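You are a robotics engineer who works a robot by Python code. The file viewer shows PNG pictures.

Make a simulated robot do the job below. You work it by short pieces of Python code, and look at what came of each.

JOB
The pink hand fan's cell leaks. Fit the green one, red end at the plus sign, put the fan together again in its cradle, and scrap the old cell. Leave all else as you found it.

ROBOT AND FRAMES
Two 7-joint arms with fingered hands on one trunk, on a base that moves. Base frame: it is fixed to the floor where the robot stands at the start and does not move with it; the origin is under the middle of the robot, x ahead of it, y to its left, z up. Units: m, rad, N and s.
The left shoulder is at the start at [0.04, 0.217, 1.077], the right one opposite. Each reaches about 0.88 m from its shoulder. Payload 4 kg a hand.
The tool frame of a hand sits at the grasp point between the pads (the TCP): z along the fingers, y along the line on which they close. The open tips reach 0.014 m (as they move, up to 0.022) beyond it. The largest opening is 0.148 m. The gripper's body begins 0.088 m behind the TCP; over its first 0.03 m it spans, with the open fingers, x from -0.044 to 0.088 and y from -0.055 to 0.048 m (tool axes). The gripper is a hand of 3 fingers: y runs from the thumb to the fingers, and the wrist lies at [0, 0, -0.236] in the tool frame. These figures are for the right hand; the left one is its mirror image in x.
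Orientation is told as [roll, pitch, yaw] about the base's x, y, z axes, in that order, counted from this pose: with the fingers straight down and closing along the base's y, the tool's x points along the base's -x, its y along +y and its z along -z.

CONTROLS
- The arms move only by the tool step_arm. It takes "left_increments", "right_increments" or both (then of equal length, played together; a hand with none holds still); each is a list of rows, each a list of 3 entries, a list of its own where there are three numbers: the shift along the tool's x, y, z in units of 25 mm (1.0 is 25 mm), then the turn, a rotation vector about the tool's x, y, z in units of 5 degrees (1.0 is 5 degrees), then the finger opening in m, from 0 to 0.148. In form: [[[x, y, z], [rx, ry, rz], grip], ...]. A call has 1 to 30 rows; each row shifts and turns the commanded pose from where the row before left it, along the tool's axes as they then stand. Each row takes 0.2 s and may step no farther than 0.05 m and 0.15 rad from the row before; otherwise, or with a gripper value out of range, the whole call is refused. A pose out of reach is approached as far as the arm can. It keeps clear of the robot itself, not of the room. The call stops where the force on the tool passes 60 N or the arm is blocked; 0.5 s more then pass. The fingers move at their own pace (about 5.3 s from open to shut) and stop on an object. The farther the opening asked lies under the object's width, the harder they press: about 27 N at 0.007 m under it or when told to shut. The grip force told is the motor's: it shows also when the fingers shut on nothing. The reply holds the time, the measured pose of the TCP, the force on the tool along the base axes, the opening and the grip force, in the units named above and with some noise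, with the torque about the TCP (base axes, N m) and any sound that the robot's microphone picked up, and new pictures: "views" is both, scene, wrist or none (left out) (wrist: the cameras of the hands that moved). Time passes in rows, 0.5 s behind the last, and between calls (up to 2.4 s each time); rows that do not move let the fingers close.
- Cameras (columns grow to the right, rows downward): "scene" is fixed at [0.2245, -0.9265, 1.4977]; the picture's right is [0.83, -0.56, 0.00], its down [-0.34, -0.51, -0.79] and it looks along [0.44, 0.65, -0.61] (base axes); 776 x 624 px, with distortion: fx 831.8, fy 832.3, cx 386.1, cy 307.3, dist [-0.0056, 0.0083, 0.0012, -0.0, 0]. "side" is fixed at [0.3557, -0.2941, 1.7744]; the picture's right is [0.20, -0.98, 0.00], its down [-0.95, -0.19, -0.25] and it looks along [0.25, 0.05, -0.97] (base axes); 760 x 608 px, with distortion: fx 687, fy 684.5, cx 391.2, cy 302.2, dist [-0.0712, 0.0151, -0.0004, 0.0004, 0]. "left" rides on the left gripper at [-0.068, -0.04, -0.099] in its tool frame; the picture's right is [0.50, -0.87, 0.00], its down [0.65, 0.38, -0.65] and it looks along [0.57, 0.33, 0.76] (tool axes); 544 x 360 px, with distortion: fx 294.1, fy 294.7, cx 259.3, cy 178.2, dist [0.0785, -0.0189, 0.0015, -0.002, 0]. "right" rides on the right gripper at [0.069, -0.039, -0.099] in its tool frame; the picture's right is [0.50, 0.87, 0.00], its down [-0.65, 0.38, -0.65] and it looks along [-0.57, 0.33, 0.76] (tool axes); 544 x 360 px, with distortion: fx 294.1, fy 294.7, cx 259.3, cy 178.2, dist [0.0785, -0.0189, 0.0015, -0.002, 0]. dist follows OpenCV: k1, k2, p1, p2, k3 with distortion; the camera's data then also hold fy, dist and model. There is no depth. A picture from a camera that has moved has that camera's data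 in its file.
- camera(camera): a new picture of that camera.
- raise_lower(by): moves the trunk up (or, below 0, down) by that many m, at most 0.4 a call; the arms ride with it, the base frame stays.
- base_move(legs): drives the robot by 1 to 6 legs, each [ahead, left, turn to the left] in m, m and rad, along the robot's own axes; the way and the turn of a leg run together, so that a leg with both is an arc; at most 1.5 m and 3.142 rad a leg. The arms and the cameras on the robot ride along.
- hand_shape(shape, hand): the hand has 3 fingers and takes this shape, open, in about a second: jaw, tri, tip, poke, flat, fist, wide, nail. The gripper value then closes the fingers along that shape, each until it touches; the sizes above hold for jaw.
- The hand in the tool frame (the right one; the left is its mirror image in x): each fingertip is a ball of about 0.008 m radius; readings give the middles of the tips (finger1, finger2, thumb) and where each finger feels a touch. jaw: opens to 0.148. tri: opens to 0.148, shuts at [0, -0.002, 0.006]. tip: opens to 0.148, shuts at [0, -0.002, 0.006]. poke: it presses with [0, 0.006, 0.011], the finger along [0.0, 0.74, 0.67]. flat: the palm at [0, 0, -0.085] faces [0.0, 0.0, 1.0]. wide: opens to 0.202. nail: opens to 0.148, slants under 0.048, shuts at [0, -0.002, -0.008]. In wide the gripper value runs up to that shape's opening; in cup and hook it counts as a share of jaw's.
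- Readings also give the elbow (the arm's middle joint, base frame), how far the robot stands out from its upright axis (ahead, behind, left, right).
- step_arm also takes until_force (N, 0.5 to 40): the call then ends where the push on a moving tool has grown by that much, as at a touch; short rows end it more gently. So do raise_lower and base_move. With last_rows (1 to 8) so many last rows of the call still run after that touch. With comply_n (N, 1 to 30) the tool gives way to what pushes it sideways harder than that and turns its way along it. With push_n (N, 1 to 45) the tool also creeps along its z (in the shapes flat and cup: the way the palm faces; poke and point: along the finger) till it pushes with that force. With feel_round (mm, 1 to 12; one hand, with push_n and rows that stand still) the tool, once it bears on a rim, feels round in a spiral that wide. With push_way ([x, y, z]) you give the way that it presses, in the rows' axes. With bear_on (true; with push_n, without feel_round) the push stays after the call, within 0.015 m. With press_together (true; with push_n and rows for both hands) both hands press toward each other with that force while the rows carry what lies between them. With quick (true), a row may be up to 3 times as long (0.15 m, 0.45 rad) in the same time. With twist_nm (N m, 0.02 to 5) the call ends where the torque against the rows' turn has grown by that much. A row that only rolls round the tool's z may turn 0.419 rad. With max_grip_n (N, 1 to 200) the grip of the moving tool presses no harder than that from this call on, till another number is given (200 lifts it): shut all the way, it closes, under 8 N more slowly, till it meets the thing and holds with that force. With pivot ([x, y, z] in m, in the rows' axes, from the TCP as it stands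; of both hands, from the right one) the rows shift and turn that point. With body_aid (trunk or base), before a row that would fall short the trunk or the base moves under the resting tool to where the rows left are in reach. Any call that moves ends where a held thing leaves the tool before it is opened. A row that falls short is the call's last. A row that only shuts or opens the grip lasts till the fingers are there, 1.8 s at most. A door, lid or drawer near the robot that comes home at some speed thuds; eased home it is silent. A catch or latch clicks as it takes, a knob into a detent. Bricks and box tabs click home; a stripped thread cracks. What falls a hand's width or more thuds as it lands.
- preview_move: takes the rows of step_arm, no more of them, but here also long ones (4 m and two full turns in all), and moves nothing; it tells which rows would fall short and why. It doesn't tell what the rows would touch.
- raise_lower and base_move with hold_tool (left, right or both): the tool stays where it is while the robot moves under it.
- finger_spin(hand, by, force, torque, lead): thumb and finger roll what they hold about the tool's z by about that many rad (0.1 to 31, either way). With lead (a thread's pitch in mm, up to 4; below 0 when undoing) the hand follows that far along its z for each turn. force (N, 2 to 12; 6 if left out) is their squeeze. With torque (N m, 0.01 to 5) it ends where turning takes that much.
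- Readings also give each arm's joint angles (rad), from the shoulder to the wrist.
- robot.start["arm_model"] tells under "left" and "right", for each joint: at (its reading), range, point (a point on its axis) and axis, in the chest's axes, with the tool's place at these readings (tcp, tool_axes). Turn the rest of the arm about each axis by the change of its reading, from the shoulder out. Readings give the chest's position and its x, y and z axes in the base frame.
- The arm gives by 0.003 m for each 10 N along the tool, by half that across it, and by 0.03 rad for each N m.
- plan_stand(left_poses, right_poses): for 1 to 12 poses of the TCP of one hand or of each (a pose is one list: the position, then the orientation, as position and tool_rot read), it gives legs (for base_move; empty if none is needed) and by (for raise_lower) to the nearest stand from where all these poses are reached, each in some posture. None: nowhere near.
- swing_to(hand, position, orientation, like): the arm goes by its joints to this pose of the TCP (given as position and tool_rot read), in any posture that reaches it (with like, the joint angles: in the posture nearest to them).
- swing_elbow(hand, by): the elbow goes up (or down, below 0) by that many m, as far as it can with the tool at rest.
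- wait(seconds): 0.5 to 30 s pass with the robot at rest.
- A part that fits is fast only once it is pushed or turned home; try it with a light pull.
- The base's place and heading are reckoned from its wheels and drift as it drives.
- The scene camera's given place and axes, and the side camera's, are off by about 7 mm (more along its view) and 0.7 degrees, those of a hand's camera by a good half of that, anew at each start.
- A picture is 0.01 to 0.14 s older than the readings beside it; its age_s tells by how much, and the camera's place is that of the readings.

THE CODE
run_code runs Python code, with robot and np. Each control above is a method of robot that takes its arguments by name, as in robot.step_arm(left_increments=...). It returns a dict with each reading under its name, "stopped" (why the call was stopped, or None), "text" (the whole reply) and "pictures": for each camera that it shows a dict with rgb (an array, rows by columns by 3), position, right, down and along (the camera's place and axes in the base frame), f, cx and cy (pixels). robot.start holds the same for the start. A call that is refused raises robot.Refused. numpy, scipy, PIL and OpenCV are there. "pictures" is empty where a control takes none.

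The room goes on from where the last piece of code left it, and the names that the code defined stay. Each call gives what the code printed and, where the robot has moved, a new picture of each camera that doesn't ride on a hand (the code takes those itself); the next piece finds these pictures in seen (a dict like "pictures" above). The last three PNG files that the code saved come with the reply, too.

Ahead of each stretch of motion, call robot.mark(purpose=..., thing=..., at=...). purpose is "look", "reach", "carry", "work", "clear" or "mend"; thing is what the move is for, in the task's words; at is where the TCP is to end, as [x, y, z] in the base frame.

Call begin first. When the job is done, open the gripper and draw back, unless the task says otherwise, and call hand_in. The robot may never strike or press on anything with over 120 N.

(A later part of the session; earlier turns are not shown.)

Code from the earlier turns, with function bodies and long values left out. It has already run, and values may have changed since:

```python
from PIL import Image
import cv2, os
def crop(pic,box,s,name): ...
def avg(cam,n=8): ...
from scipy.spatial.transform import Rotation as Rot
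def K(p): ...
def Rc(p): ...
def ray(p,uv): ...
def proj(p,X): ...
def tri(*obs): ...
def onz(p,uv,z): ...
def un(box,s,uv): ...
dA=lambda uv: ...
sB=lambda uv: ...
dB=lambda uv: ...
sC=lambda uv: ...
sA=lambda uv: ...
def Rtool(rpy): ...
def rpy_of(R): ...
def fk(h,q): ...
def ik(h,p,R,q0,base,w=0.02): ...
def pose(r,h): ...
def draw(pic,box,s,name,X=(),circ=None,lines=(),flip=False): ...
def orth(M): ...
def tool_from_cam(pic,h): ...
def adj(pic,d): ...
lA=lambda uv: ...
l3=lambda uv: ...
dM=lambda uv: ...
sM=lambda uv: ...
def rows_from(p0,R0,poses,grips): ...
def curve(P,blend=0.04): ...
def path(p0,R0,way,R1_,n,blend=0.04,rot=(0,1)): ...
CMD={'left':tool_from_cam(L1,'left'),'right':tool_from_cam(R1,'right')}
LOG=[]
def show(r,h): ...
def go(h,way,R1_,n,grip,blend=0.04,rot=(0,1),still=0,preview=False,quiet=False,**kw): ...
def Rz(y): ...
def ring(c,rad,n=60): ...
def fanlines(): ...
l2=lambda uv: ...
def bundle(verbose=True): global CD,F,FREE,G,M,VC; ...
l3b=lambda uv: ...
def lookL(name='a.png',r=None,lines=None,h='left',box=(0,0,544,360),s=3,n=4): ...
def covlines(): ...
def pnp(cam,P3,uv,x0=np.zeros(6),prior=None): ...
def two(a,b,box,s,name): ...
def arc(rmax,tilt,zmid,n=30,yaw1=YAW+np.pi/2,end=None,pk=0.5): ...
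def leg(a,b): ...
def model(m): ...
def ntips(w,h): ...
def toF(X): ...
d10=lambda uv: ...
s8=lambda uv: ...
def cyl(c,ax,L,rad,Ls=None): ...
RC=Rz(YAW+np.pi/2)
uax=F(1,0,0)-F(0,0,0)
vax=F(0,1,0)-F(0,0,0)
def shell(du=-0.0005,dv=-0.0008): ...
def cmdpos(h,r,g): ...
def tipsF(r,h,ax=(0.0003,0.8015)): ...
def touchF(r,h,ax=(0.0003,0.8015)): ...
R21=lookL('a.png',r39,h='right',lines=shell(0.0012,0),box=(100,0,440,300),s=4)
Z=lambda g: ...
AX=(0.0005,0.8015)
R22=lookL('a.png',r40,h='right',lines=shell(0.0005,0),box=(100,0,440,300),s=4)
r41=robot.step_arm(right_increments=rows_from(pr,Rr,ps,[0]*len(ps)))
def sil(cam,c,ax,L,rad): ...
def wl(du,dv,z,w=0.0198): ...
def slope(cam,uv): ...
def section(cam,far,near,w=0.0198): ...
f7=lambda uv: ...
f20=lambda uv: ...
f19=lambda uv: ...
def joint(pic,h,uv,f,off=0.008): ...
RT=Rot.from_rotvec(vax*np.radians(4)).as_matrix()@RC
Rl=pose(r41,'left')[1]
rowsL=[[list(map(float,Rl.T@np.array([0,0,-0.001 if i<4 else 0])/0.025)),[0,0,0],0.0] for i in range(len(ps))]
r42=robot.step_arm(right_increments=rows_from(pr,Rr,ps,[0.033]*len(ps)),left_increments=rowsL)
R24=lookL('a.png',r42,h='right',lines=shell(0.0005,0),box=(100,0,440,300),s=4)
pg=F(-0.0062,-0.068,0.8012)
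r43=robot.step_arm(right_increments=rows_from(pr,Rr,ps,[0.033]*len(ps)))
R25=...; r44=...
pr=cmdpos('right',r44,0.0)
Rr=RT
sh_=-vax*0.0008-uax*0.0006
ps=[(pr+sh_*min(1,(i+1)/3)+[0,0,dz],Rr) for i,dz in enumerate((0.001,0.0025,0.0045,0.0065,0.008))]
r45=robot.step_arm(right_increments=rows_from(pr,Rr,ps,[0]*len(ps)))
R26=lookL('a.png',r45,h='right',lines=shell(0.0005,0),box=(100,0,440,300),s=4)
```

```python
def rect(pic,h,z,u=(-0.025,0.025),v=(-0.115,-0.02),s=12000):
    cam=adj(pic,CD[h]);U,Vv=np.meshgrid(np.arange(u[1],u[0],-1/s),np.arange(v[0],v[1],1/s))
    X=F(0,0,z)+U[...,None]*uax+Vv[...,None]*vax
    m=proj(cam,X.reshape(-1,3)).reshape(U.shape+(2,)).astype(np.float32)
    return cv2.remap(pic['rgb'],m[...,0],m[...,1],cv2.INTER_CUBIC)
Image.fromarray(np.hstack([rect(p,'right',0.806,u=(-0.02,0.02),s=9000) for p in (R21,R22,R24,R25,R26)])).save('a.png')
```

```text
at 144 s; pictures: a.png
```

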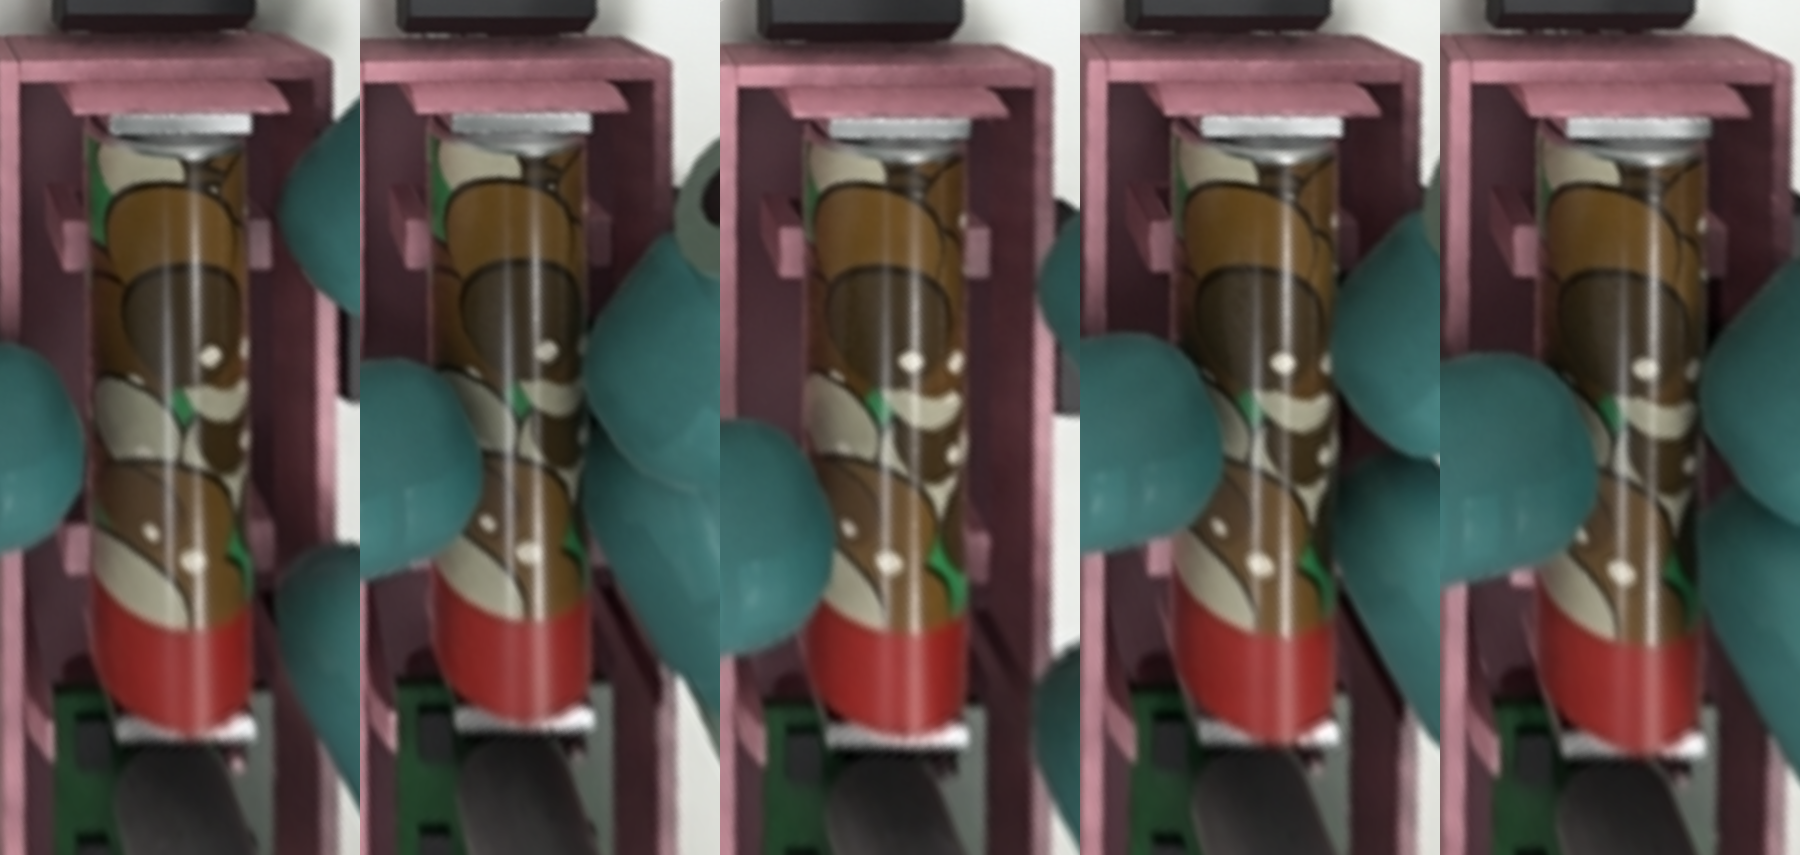

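```python
pr,Rr=CMD['right']
RT=Rot.from_rotvec(vax*np.radians(2.8)).as_matrix()@RC
pg=F(-0.0072,-0.0675,0.8008)
robot.mark(purpose="mend",thing="old cell",at=list(map(float,pg)))
ps=path(pr,Rr,[pg+[0,0,0.004]],RT,3)+[(pg+[0,0,dz],RT) for dz in (0.0015,0)]
r46=robot.step_arm(right_increments=rows_from(pr,Rr,ps,[0.031]*len(ps)));CMD['right']=ps[-1] if not r46['stopped'] else pose(r46,'right');show(r46,'right');tipsF(r46,'right',AX);touchF(r46,'right',AX)
Rl=pose(r46,'left')[1]
w=np.array([0,0,-1.])-vax*0.2;w/=np.linalg.norm(w)
r47=robot.step_arm(left_increments=[Z(0.0)]*5,push_n=22,push_way=list(map(float,Rl.T@w)));show(r47,'left')
R27=lookL('a.png',r47,h='right',lines=shell(0.0005,0),box=(100,0,440,360),s=4)
```

```text
time: 145.3
right_position: [0.5452, -0.3435, 0.8023]
right_tool_rot: [0.045, -0.001, 1.419]
right_contact_force: [0.1, 0.4, 3.4]
right_moment: [-0.05, -0.07, -0.02]
right_grip_width: 0.03
right_grasp_force: 0.1
right_shape: nail
right_fingertips: [[0.02, 0.011, -0.0075], [-0.0196, 0.0104, -0.0082], [-0.0005, -0.0231, -0.009]]
right_touch: [-, -, [-0.0008, -0.0223, -0.0013]]
right_joint angles: [1.522, 0.389, -1.635, 1.998, -2.18, 1.826, 1.012]
right_elbow: [0.4863, -0.6172, 1.0593]
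right joints allow a turn about the tool's z of: [2.443, -4.189]
robot x, y, heading: [0.1585, -0.226, -0.175]
chest position: [0.1638, -0.2271, 1.0761]
stopped: None | cmd [ 0.5437 -0.3442  0.8008] [0.0489 0.     1.4221]
tip u,v,dz mm [-17.  -86.5   8.8] angle 27 dist 19.1
tip u,v,dz mm [-16.2 -46.9   9.5] angle 30 dist 18.8
tip u,v,dz mm [ 17.2 -66.1   8.8] angle 27 dist 19.3
  touch [ 16.1 -65.8   1.1]
time: 146.9
left_position: [0.5759, -0.2363, 0.8763]
left_tool_rot: [-0.058, 0.7, 1.388]
left_contact_force: [2.8, 2.5, 21.1]
left_mean force: [1.71, 1.21, 17.32]
left_moment: [-0.04, -0.06, 0.01]
left_grip_width: 0.0021
left_grasp_force: 21.7
left_shape: jaw
left_fingertips: [[0.0047, 0.0087, 0.001], [0.0107, -0.001, 0.0064], [0.0002, -0.0019, 0.0017]]
left_touch: [-, -, [0.0001, -0.0009, 0.0071]]
left_joint angles: [1.251, 0.834, -1.222, 2.19, -1.911, 1.285, 0.941]
left_elbow: [0.5317, 0.1822, 1.0034]
left joints allow a turn about the tool's z of: [4.014, -2.793]
robot x, y, heading: [0.1585, -0.226, -0.175]
chest position: [0.1628, -0.2269, 1.0771]
stopped: None | cmd [ 0.5698 -0.2351  0.8721] [-0.013  0.676  1.419]
tool by cam [ 0.5454 -0.3443  0.8025] [ 0.044  -0.0012  1.4228]
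at 147 s; pictures: scene, side, a.png
```

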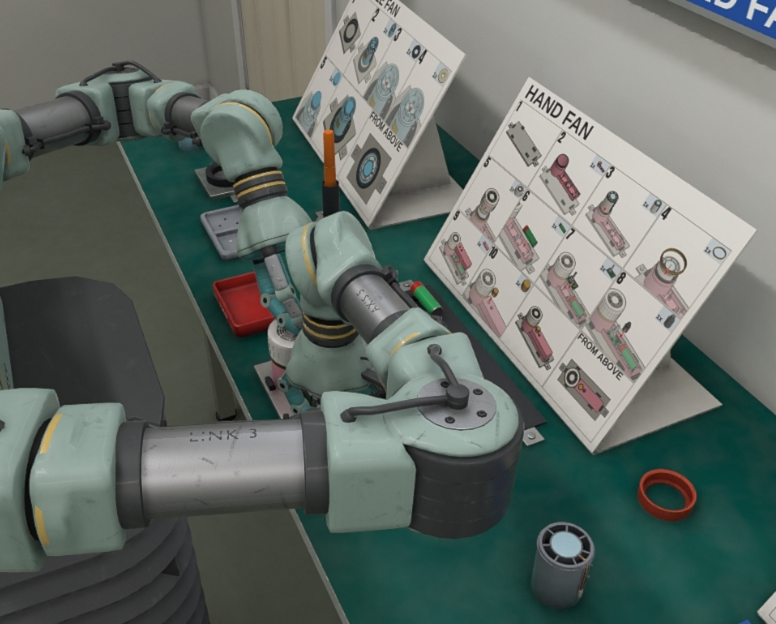

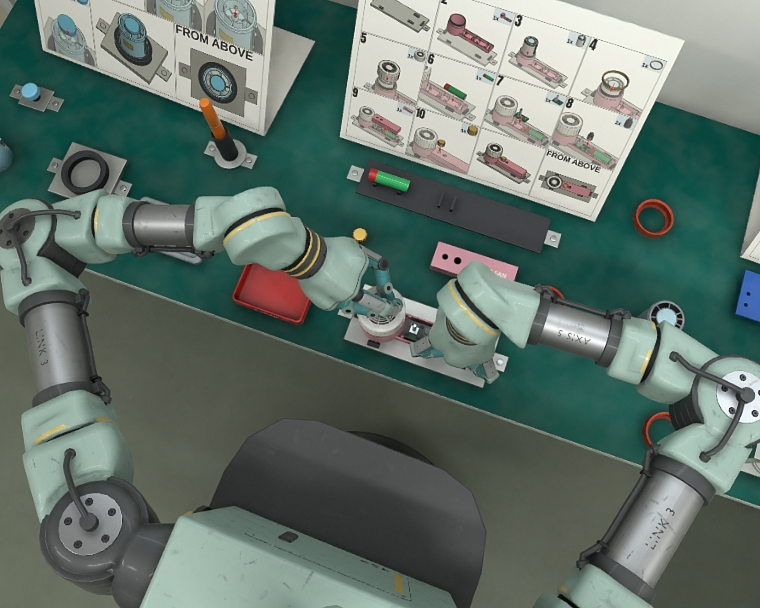

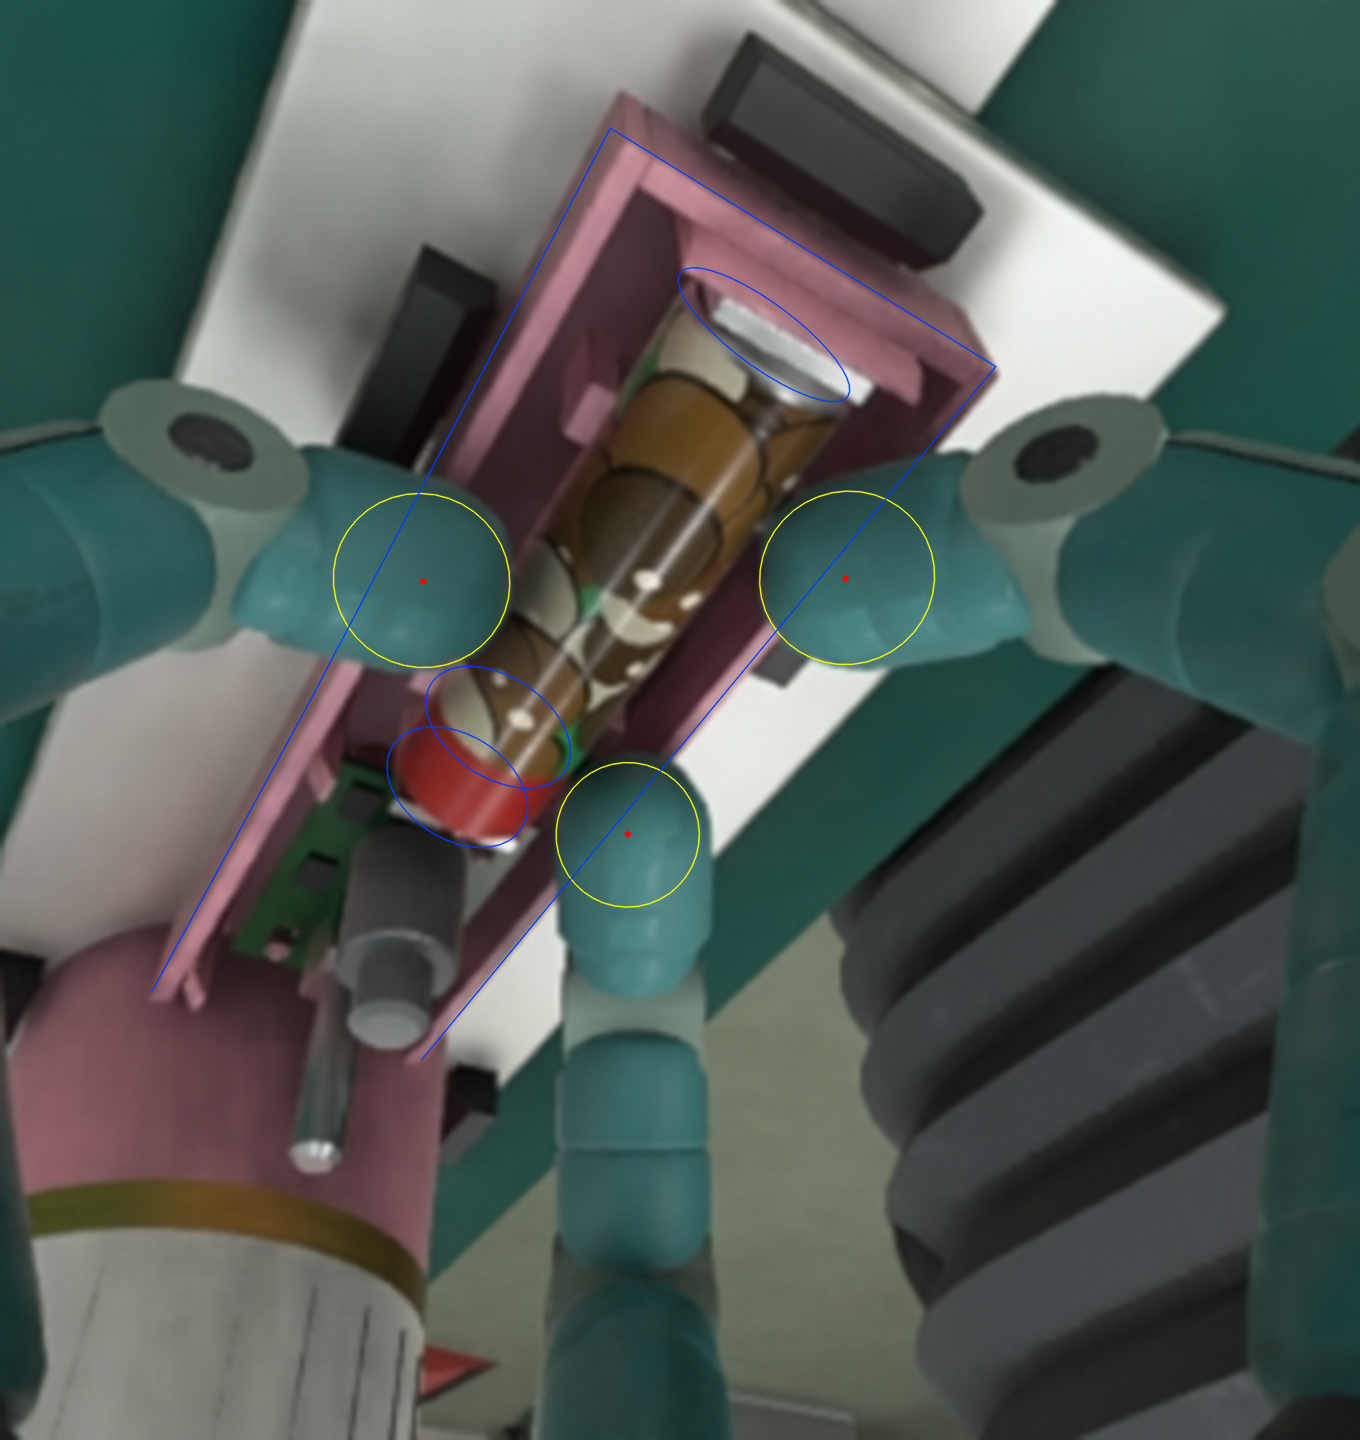

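```python
import inspect
pic,r=avg('right',2)
print(r['text'])
print(CMD)
```

```text
taken
{'left': (array([ 0.5698, -0.2351,  0.8721]), array([[-0.118 , -0.9896, -0.0818],
       [-0.7711,  0.1432, -0.6204],
       [ 0.6257, -0.0101, -0.78  ]])), 'right': (array([ 0.5437, -0.3442,  0.8008]), array([[-0.1481, -0.9878, -0.0483],
       [-0.989 ,  0.1479,  0.0072],
       [-0.    ,  0.0488, -0.9988]]))}
at 147 s; pictures: none, as the robot has not moved
```

```python
r=LOG[-1]
print(r['text'])
tipsF(r,'right',AX); touchF(r,'right',AX)
pic,_=avg('right',4); crop(pic,(0,0,544,360),2.5,'a.png')
S,_=avg('scene',6); crop(S,(0,0,776,624),1.6,'b.png')
L,_=avg('left',4); crop(L,(0,0,544,360),2.5,'c.png')
```

```text
time: 88.3
left_position: [0.5704, -0.2359, 0.8786]
left_tool_rot: [-0.015, 0.683, 1.414]
left_contact_force: [-0.2, -0.3, 0.4]
left_moment: [-0.01, 0.0, 0.0]
left_grip_width: 0.0003
left_grasp_force: 22.4
left_shape: jaw
left_fingertips: [[0.001, 0.0059, 0.0042], [0.0089, 0.0009, 0.0059], [0.0004, -0.0039, 0.0028]]
left_joint angles: [1.274, 0.829, -1.229, 2.196, -1.894, 1.314, 0.956]
left_elbow: [0.5349, 0.1788, 1.0107]
right_position: [0.5447, -0.3448, 0.8159]
right_tool_rot: [0.058, -0.004, 1.416]
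right_contact_force: [3.0, -1.6, 0.4]
right_moment: [-0.02, -0.06, 0.01]
right_grip_width: 0.0226
right_grasp_force: 4.7
right_shape: jaw
right_fingertips: [[0.012, 0.0077, 0.0037], [-0.0121, 0.0067, 0.0046], [-0.0001, -0.0174, 0.005]]
right_touch: [[0.0123, 0.0018, 0.0131], [-0.0126, 0.0023, 0.0133], [-0.0001, -0.0134, 0.0088]]
right_joint angles: [1.543, 0.398, -1.613, 2.002, -2.15, 1.854, 0.997]
right_elbow: [0.4876, -0.6211, 1.0618]
right joints allow a turn about the tool's z of: [2.443, -4.189]
trunk travel left (down, up): [-0.247, 0.259]
robot x, y, heading: [0.1585, -0.226, -0.175]
stands out: [0.473, 0.276, 0.54, 0.387]
chest position: [0.1653, -0.227, 1.0754]
chest axes: [[0.9849, -0.173, -0.0049], [0.173, 0.9849, -0.0008], [0.005, -0.0001, 1.0]]
stopped in row 3 (right hand): the held thing left the tool; the commanded pose is now the measured one
tip u,v,dz mm [-14.6 -79.9  11.1] angle 37 dist 18.3
tip u,v,dz mm [-13.5 -55.8  10.2] angle 37 dist 16.9
tip u,v,dz mm [ 10.5 -67.9   8.4] angle 39 dist 13.4
  touch [ -9.2 -80.2   1.4]
  touch [ -9.6 -55.2   1.3]
  touch [  6.3 -67.9   4.8]
at 147 s; pictures: a.png, b.png, c.png
```

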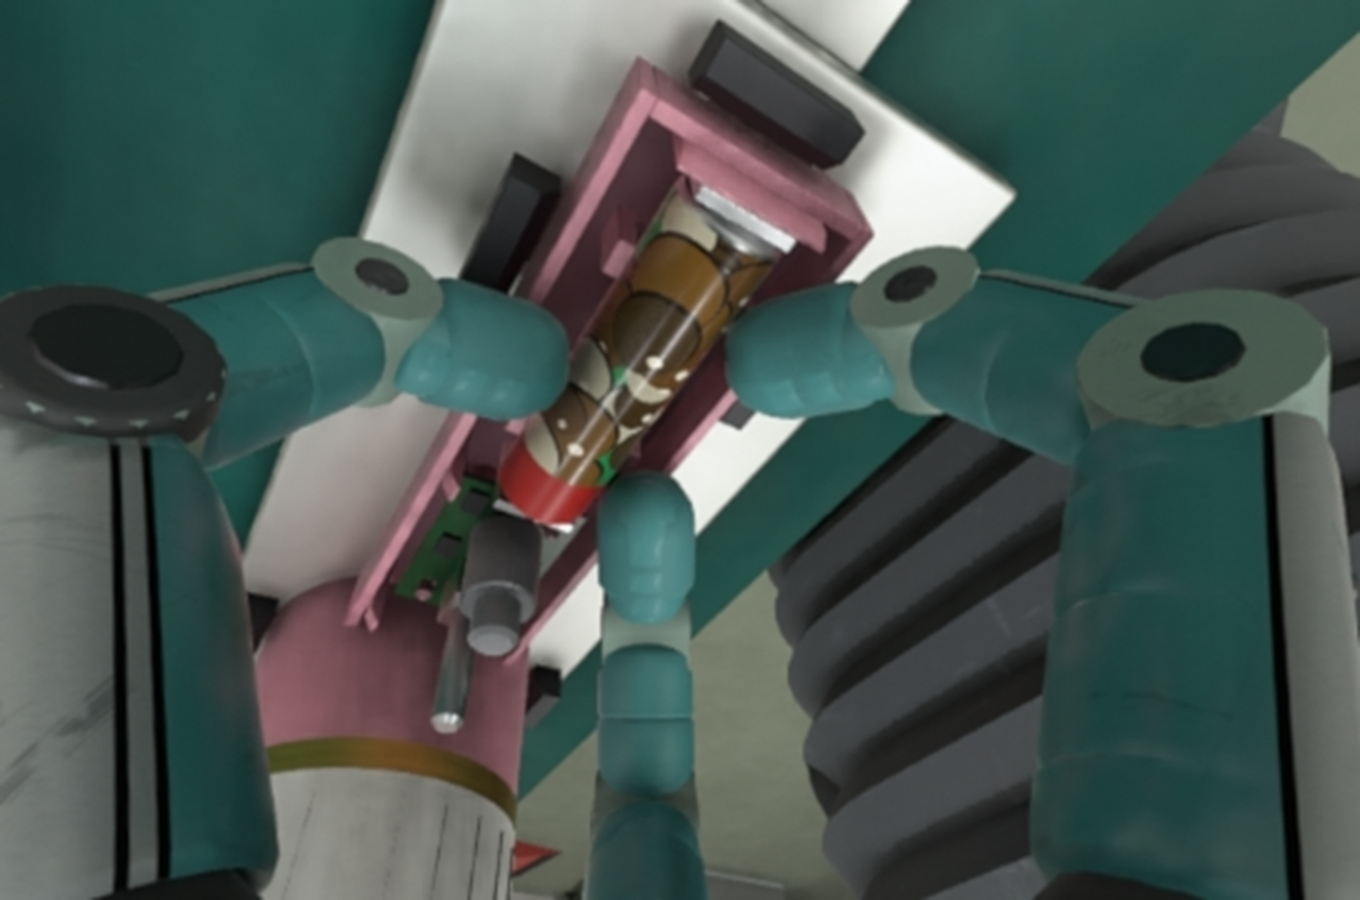

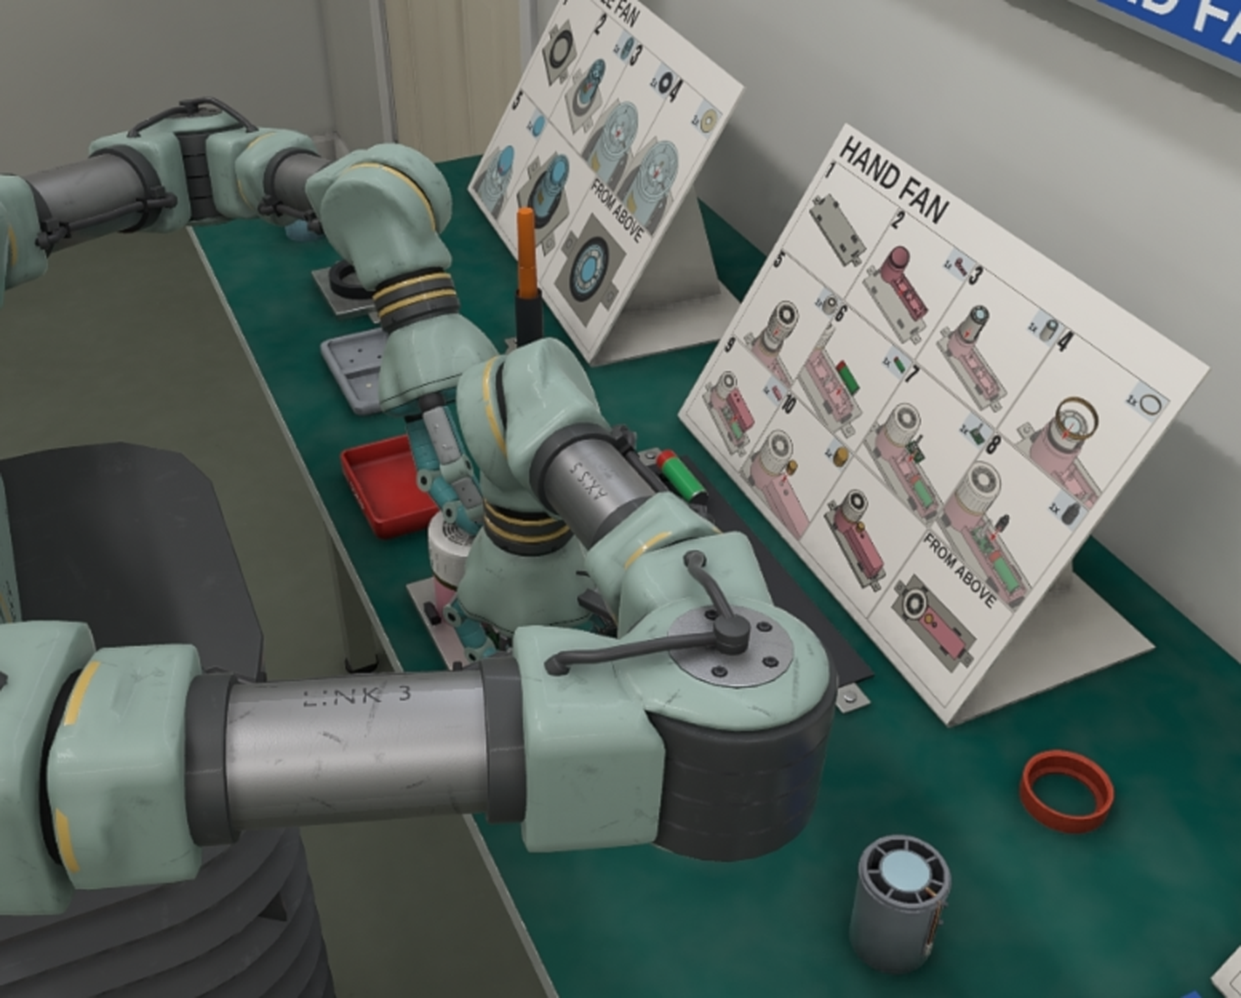

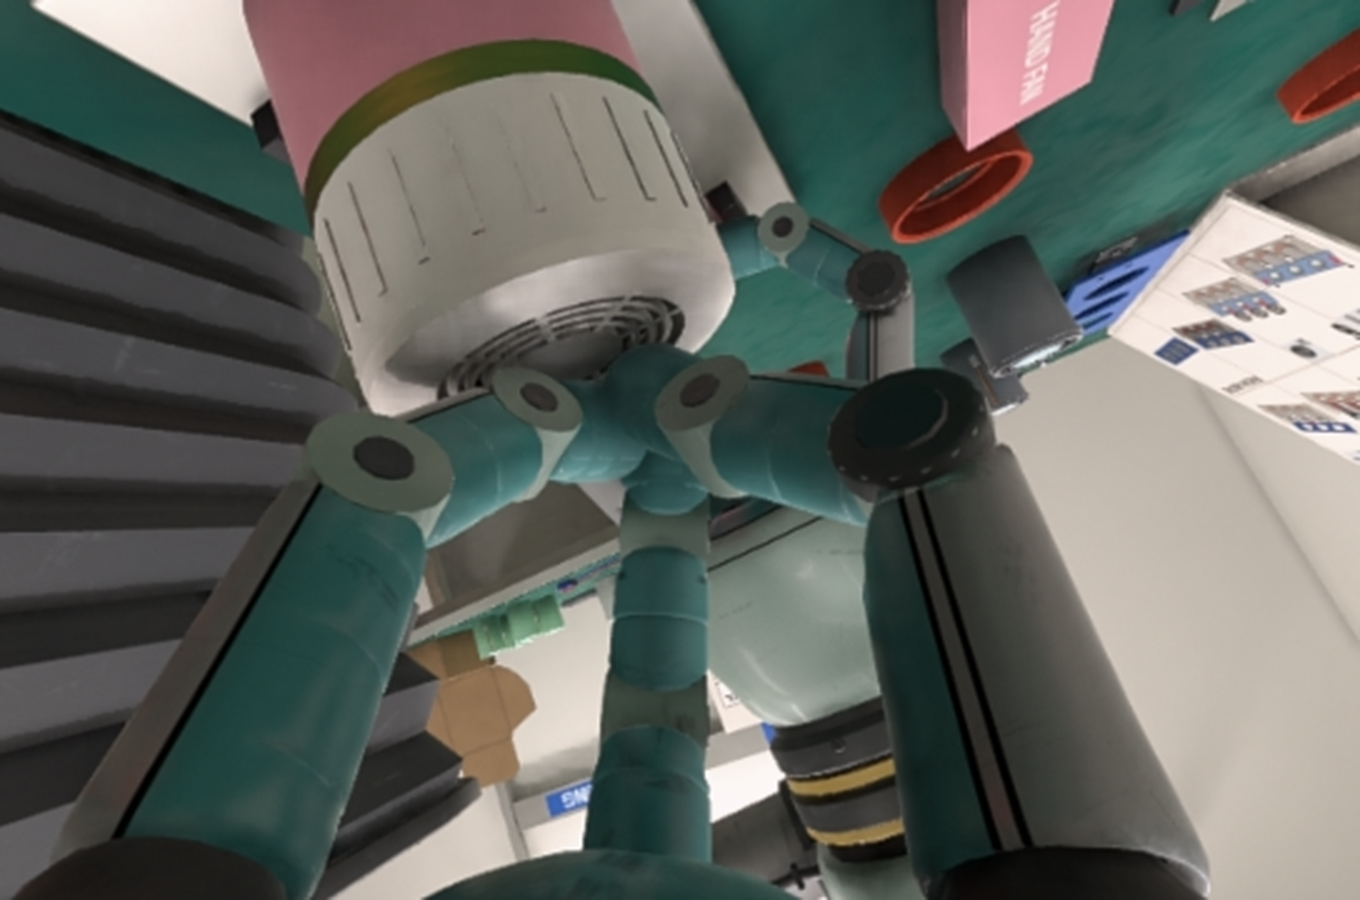

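```python
robot.mark(purpose='reach',thing='old cell',at=list(map(float,CMD['right'][0])))
r=robot.step_arm(right_increments=[Z(0.031)]*2+[Z(0)]*4,push_n=6,max_grip_n=6);LOG.append(r)
print(r['text']);tipsF(r,'right',AX);touchF(r,'right',AX)
print(toF(pose(r,'right')[0]))
pic,_=avg('right',4); crop(pic,(120,0,420,300),4,'a.png')
```

```text
time: 150.3
left_position: [0.5756, -0.2391, 0.8754]
left_tool_rot: [-0.056, 0.699, 1.388]
left_contact_force: [3.4, -0.4, 18.3]
left_mean force: [3.22, 1.1, 19.17]
left_moment: [-0.02, -0.07, 0.01]
left_grip_width: 0.0058
left_grasp_force: 22.7
left_shape: jaw
left_fingertips: [[0.006, 0.0086, -0.0005], [0.0102, -0.004, 0.0055], [-0.0005, -0.0022, 0.0002]]
left_touch: [-, -, [0.0004, -0.0011, 0.0058]]
left_joint angles: [1.25, 0.834, -1.223, 2.189, -1.913, 1.285, 0.941]
left_elbow: [0.5317, 0.1822, 1.0034]
right_position: [0.5449, -0.3441, 0.8023]
right_tool_rot: [0.048, -0.002, 1.418]
right_contact_force: [-2.1, -2.3, 5.5]
right_mean force: [-2.18, -2.31, 5.29]
right_moment: [0.0, -0.07, -0.01]
right_grip_width: 0.0171
right_grasp_force: 5.9
right_shape: nail
right_fingertips: [[0.0093, 0.0086, -0.0076], [-0.0132, 0.0084, -0.0102], [-0.0002, -0.0199, -0.0081]]
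right_touch: [[0.0065, 0.0042, -0.0005], [-0.0105, 0.002, -0.0022], [0.0001, -0.0173, -0.0012]]
right_joint angles: [1.52, 0.391, -1.637, 1.997, -2.178, 1.827, 1.011]
right_elbow: [0.4844, -0.6176, 1.0574]
right joints allow a turn about the tool's z of: [2.443, -4.189]
trunk travel left (down, up): [-0.247, 0.259]
robot x, y, heading: [0.1585, -0.226, -0.175]
stands out: [0.474, 0.276, 0.541, 0.386]
chest position: [0.1621, -0.2263, 1.0762]
chest axes: [[0.9849, -0.1731, -0.0026], [0.1731, 0.9849, -0.0003], [0.0026, -0.0002, 1.0]]
tip u,v,dz mm [-14.8 -76.5   8.8] angle 31 dist 17.2
tip u,v,dz mm [-14.3 -54.   11.4] angle 39 dist 18.3
tip u,v,dz mm [ 13.8 -67.1   7.9] angle 30 dist 15.9
  touch [-10.7 -73.7   1.5]
  touch [ -8.3 -56.7   3.1]
  touch [ 10.8 -67.4   1.2]
[-0.006  -0.0672  0.8023]
at 150 s; pictures: scene, side, a.png
```

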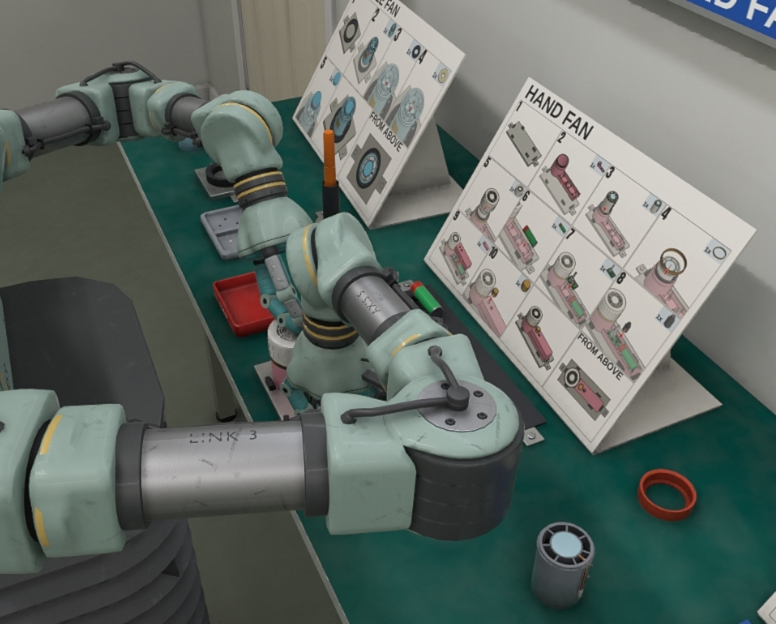

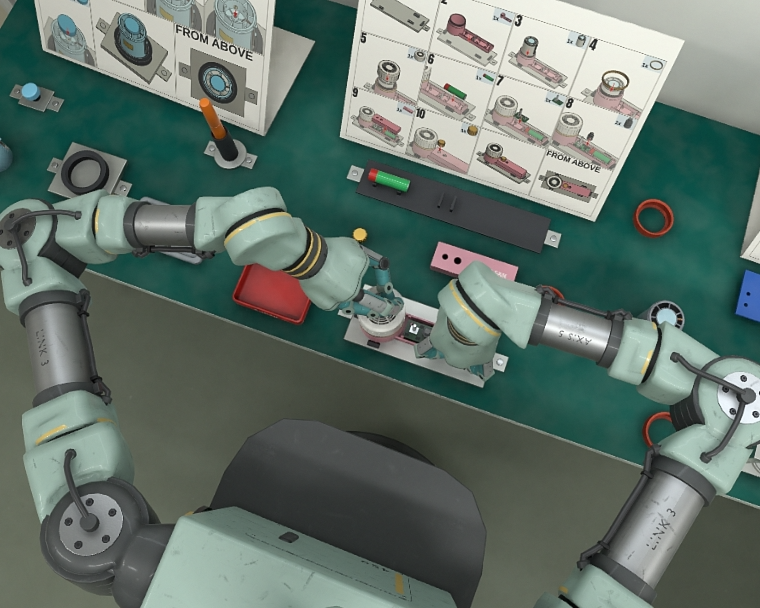

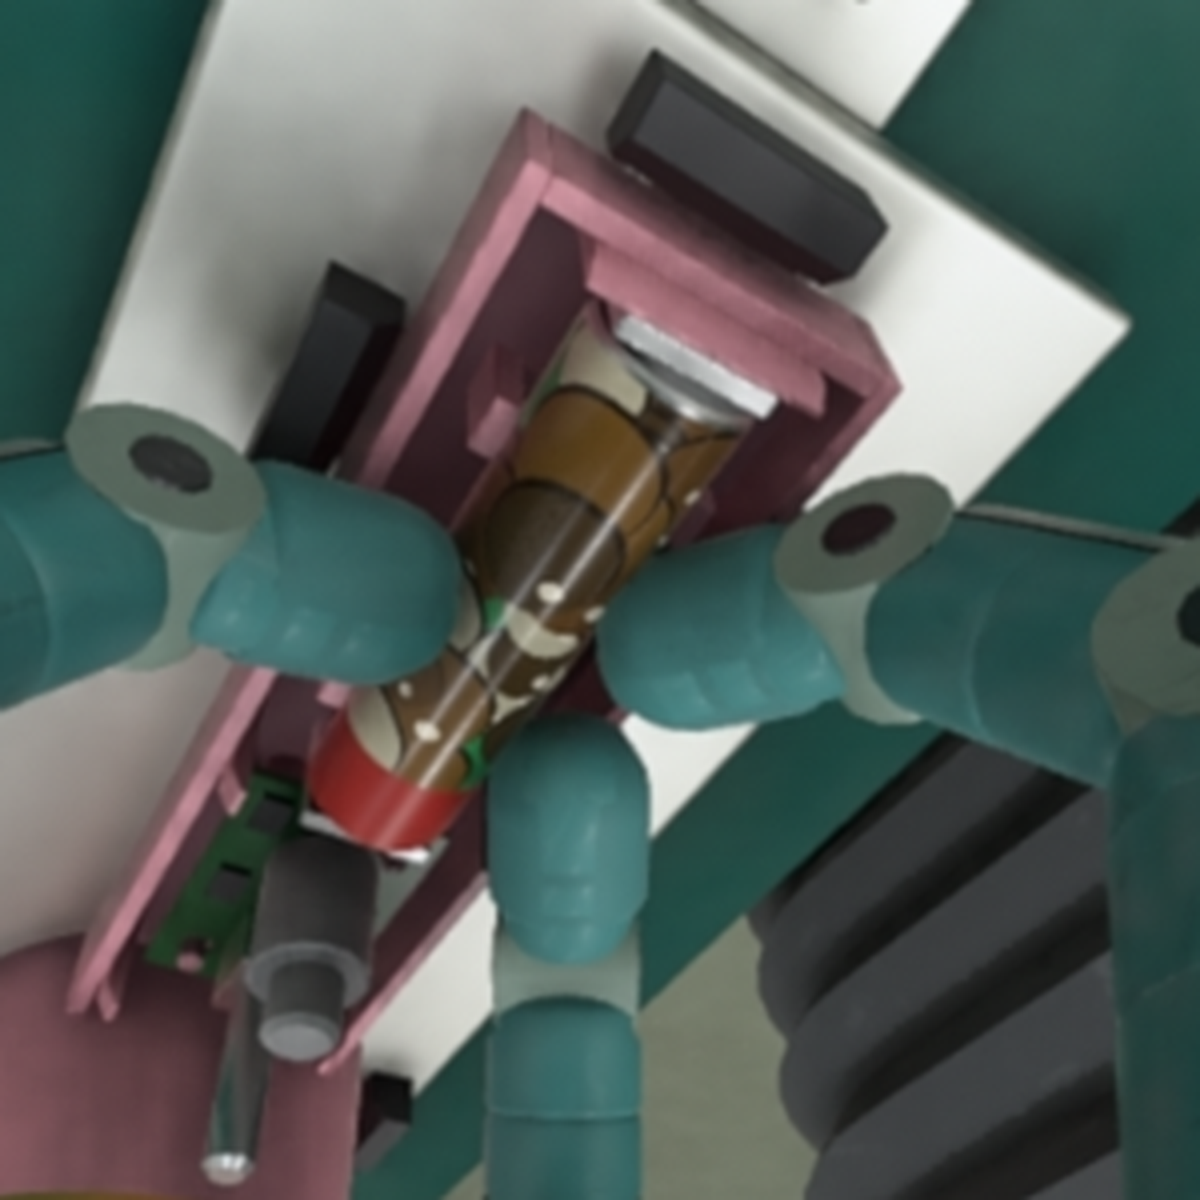

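```python
def meanpose(h,n=8):
    ps=[];Rs=[]
    for i in range(n):
        pic=robot.camera(camera=h)['pictures'][h];p,R=tool_from_cam(pic,h);ps.append(p);Rs.append(R)
    return np.mean(ps,0),Rot.from_matrix(np.array(Rs)).mean().as_matrix(),np.std(ps,0)
p,R,sd=meanpose('right');print(toF(p),rpy_of(R),sd)
for t in p+np.array(r['right_fingertips'])@R.T: print(np.round(1000*(toF(t)-[AX[0],0,AX[1]]),1))
print(toF(cmdpos('right',r,0)))
```

```text
[-0.0047 -0.0681  0.8021] [ 0.0467 -0.0008  1.4189] [0. 0. 0.]
[-13.5 -77.4   8.6]
[-13.1 -54.9  11.2]
[ 15.  -68.    7.8]
[-0.0064 -0.0676  0.7991]
at 150 s; pictures: scene, side
```

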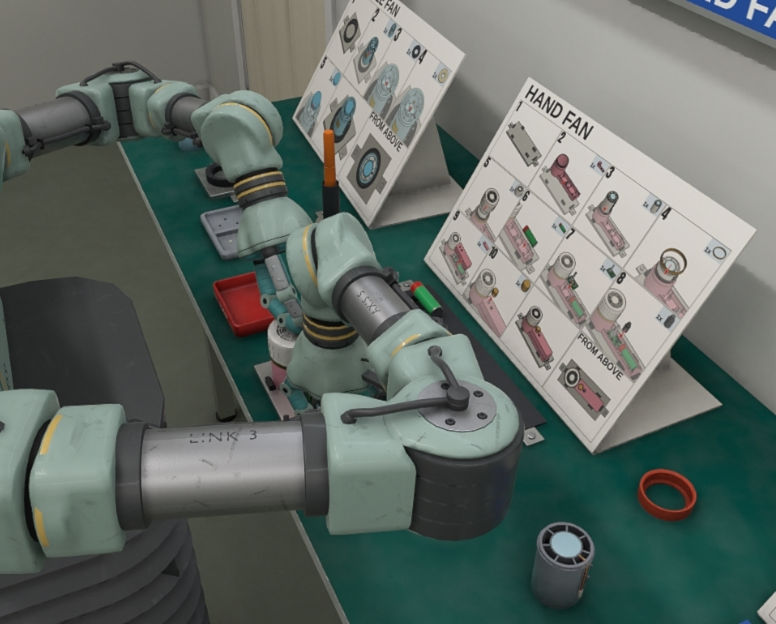

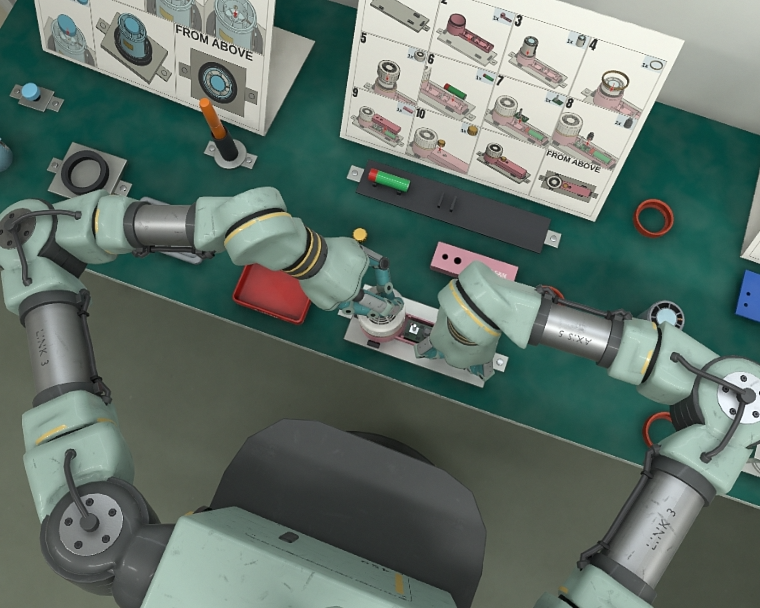

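```python
r=robot.step_arm(right_increments=[Z(0)]*3,push_n=10,max_grip_n=27);LOG.append(r)
show(r,'right');tipsF(r,'right',AX);touchF(r,'right',AX)
print(toF(pose(r,'right')[0]), r['left_contact_force'])
pic,_=avg('right',4); crop(pic,(120,0,420,300),4,'a.png')
p,R=tool_from_cam(pic,'right');print(toF(p),toF(cmdpos('right',r,0)))
```

```text
time: 151.5
right_position: [0.5451, -0.3441, 0.802]
right_tool_rot: [0.04, -0.005, 1.419]
right_contact_force: [-1.4, -3.3, 10.6]
right_mean force: [-1.53, -3.04, 8.76]
right_moment: [-0.02, -0.22, 0.02]
right_grip_width: 0.013
right_grasp_force: 27.1
right_shape: nail
right_fingertips: [[0.0051, 0.0091, -0.0083], [-0.0084, 0.0078, -0.0119], [-0.0009, -0.0191, -0.0081]]
right_touch: [[0.0005, 0.0045, -0.0025], [-0.0027, 0.0046, -0.0067], [-0.0009, -0.0175, -0.0012]]
right_joint angles: [1.52, 0.393, -1.637, 2.004, -2.185, 1.824, 1.016]
right_elbow: [0.4866, -0.617, 1.0554]
right joints allow a turn about the tool's z of: [2.443, -4.189]
robot x, y, heading: [0.1585, -0.226, -0.175]
chest position: [0.1622, -0.2267, 1.0762]
stopped: None | cmd [ 0.5437 -0.3442  0.8008] [0.0489 0.     1.4221]
tip u,v,dz mm [-15.1 -72.3   9.1] angle 31 dist 17.6
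tip u,v,dz mm [-13.6 -58.8  12.7] angle 43 dist 18.6
tip u,v,dz mm [ 13.1 -66.4   7.8] angle 31 dist 15.3
  touch [-10.7 -67.7   3.2]
  touch [-10.6 -64.5   7.4]
  touch [ 11.2 -66.3   1. ]
[-0.0058 -0.0672  0.802 ] [3.6, -2.3, 14.7]
[-0.0052 -0.0686  0.8014] [-0.0061 -0.0676  0.7976]
at 154 s; pictures: scene, side, a.png
```

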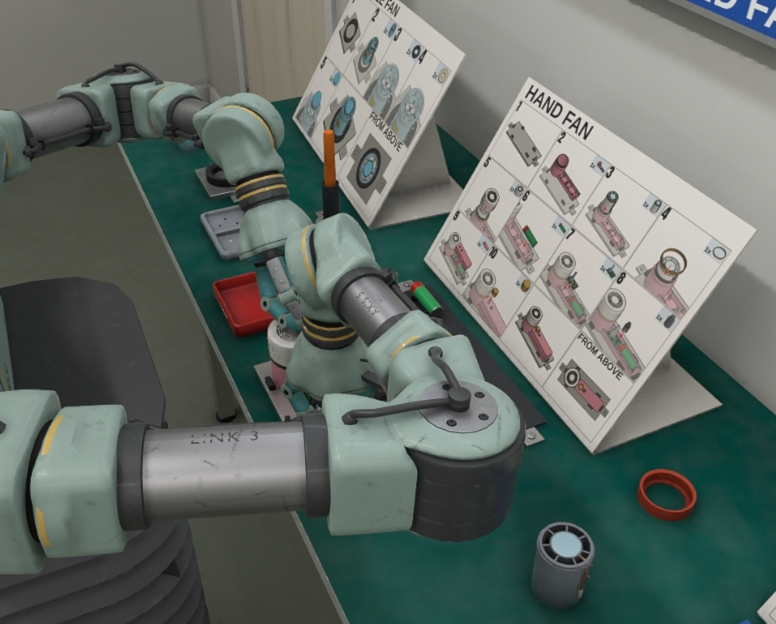

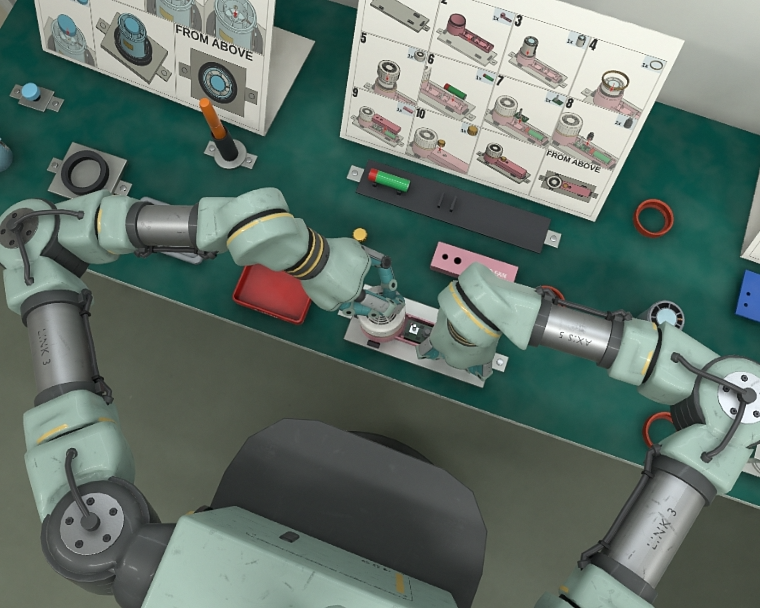

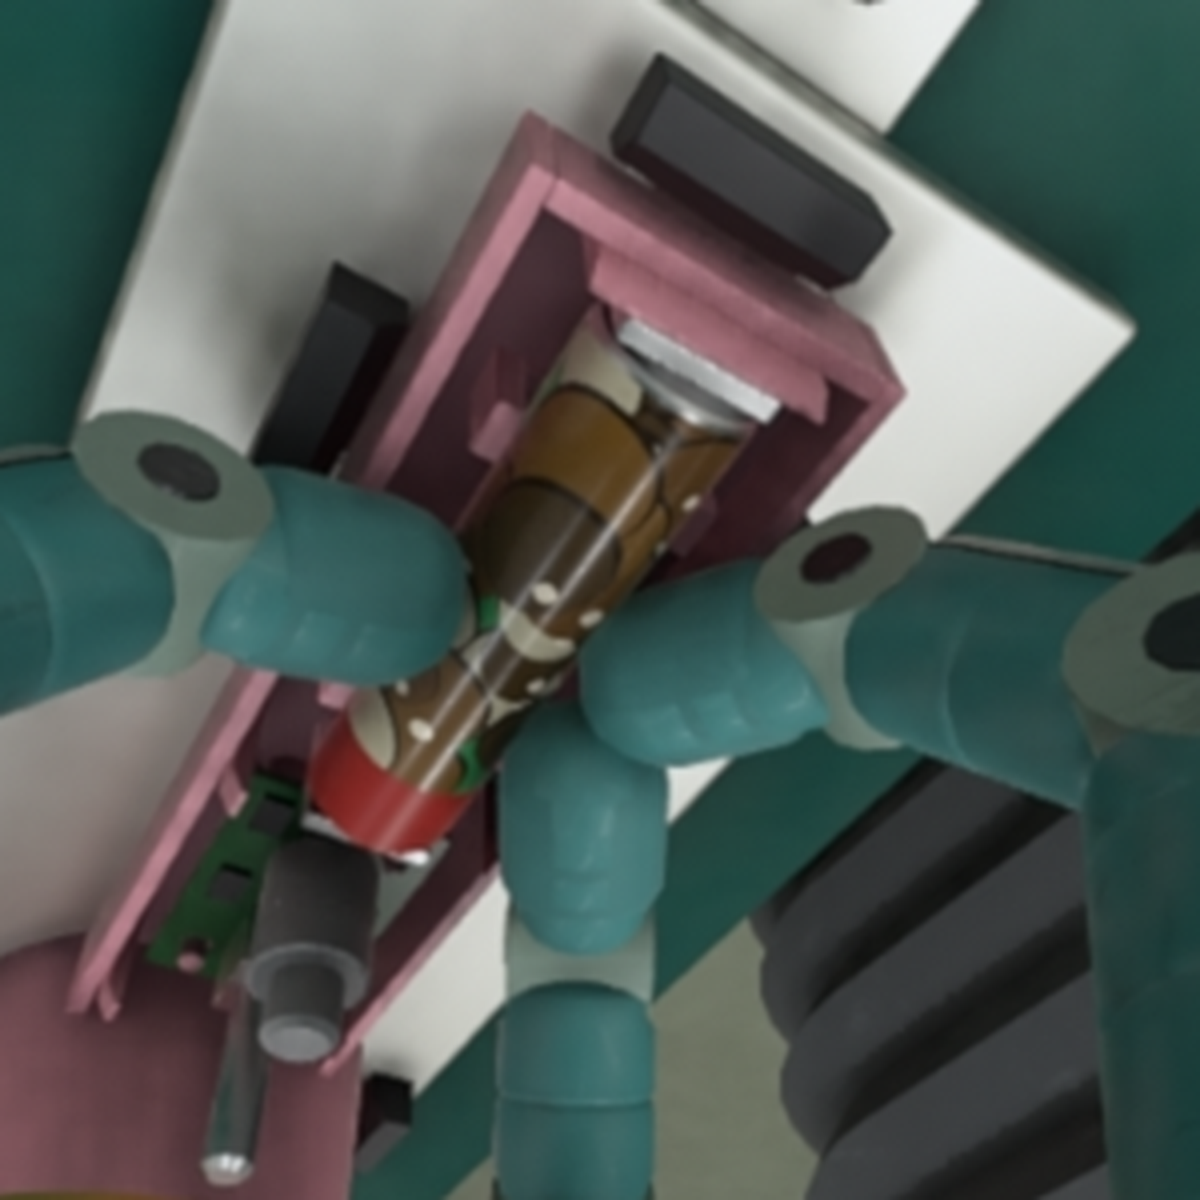

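```python
r=robot.step_arm(right_increments=[[[0,0,0],[0.4,0,0],0]]*2+[Z(0)],push_n=12,pivot=[0,-0.018,0]);LOG.append(r)
show(r,'right');tipsF(r,'right',AX);touchF(r,'right',AX)
print(toF(pose(r,'right')[0]), r['left_contact_force'])
pic,_=avg('right',4); crop(pic,(120,0,420,300),4,'a.png')
p,R=tool_from_cam(pic,'right');print(toF(p),toF(cmdpos('right',r,0)))
```

```text
time: 157.2
right_position: [0.5439, -0.3441, 0.8012]
right_tool_rot: [-0.019, -0.002, 1.421]
right_contact_force: [-2.9, -3.5, 11.2]
right_moment: [0.03, -0.11, 0.03]
right_grip_width: 0.0131
right_grasp_force: 27.3
right_shape: nail
right_fingertips: [[0.0051, 0.0091, -0.0083], [-0.0087, 0.008, -0.0123], [-0.0009, -0.0191, -0.0081]]
right_touch: [[0.0009, 0.0056, -0.0034], [-0.0024, 0.005, -0.0058], [-0.0008, -0.0147, -0.0014]]
right_joint angles: [1.525, 0.394, -1.649, 2.056, -2.248, 1.817, 1.072]
right_elbow: [0.4838, -0.6218, 1.0593]
right joints allow a turn about the tool's z of: [2.443, -4.363]
robot x, y, heading: [0.1585, -0.226, -0.175]
chest position: [0.1623, -0.2266, 1.0763]
stopped: None | cmd [ 0.5437 -0.3442  0.8008] [0.0489 0.     1.4221]
tip u,v,dz mm [-16.7 -72.5   7.8] angle 25 dist 18.5
tip u,v,dz mm [-15.7 -58.7  11.9] angle 37 dist 19.7
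tip u,v,dz mm [ 11.5 -66.5   8.2] angle 35 dist 14.1
  touch [-13.1 -68.2   3. ]
  touch [-12.6 -65.    5.4]
  touch [  7.2 -66.6   1.4]
[-0.007  -0.0673  0.8012] [6.4, -2.9, 12.7]
[-0.0053 -0.0686  0.8011] [-0.0062 -0.0675  0.7964]
at 160 s; pictures: scene, side, a.png
```

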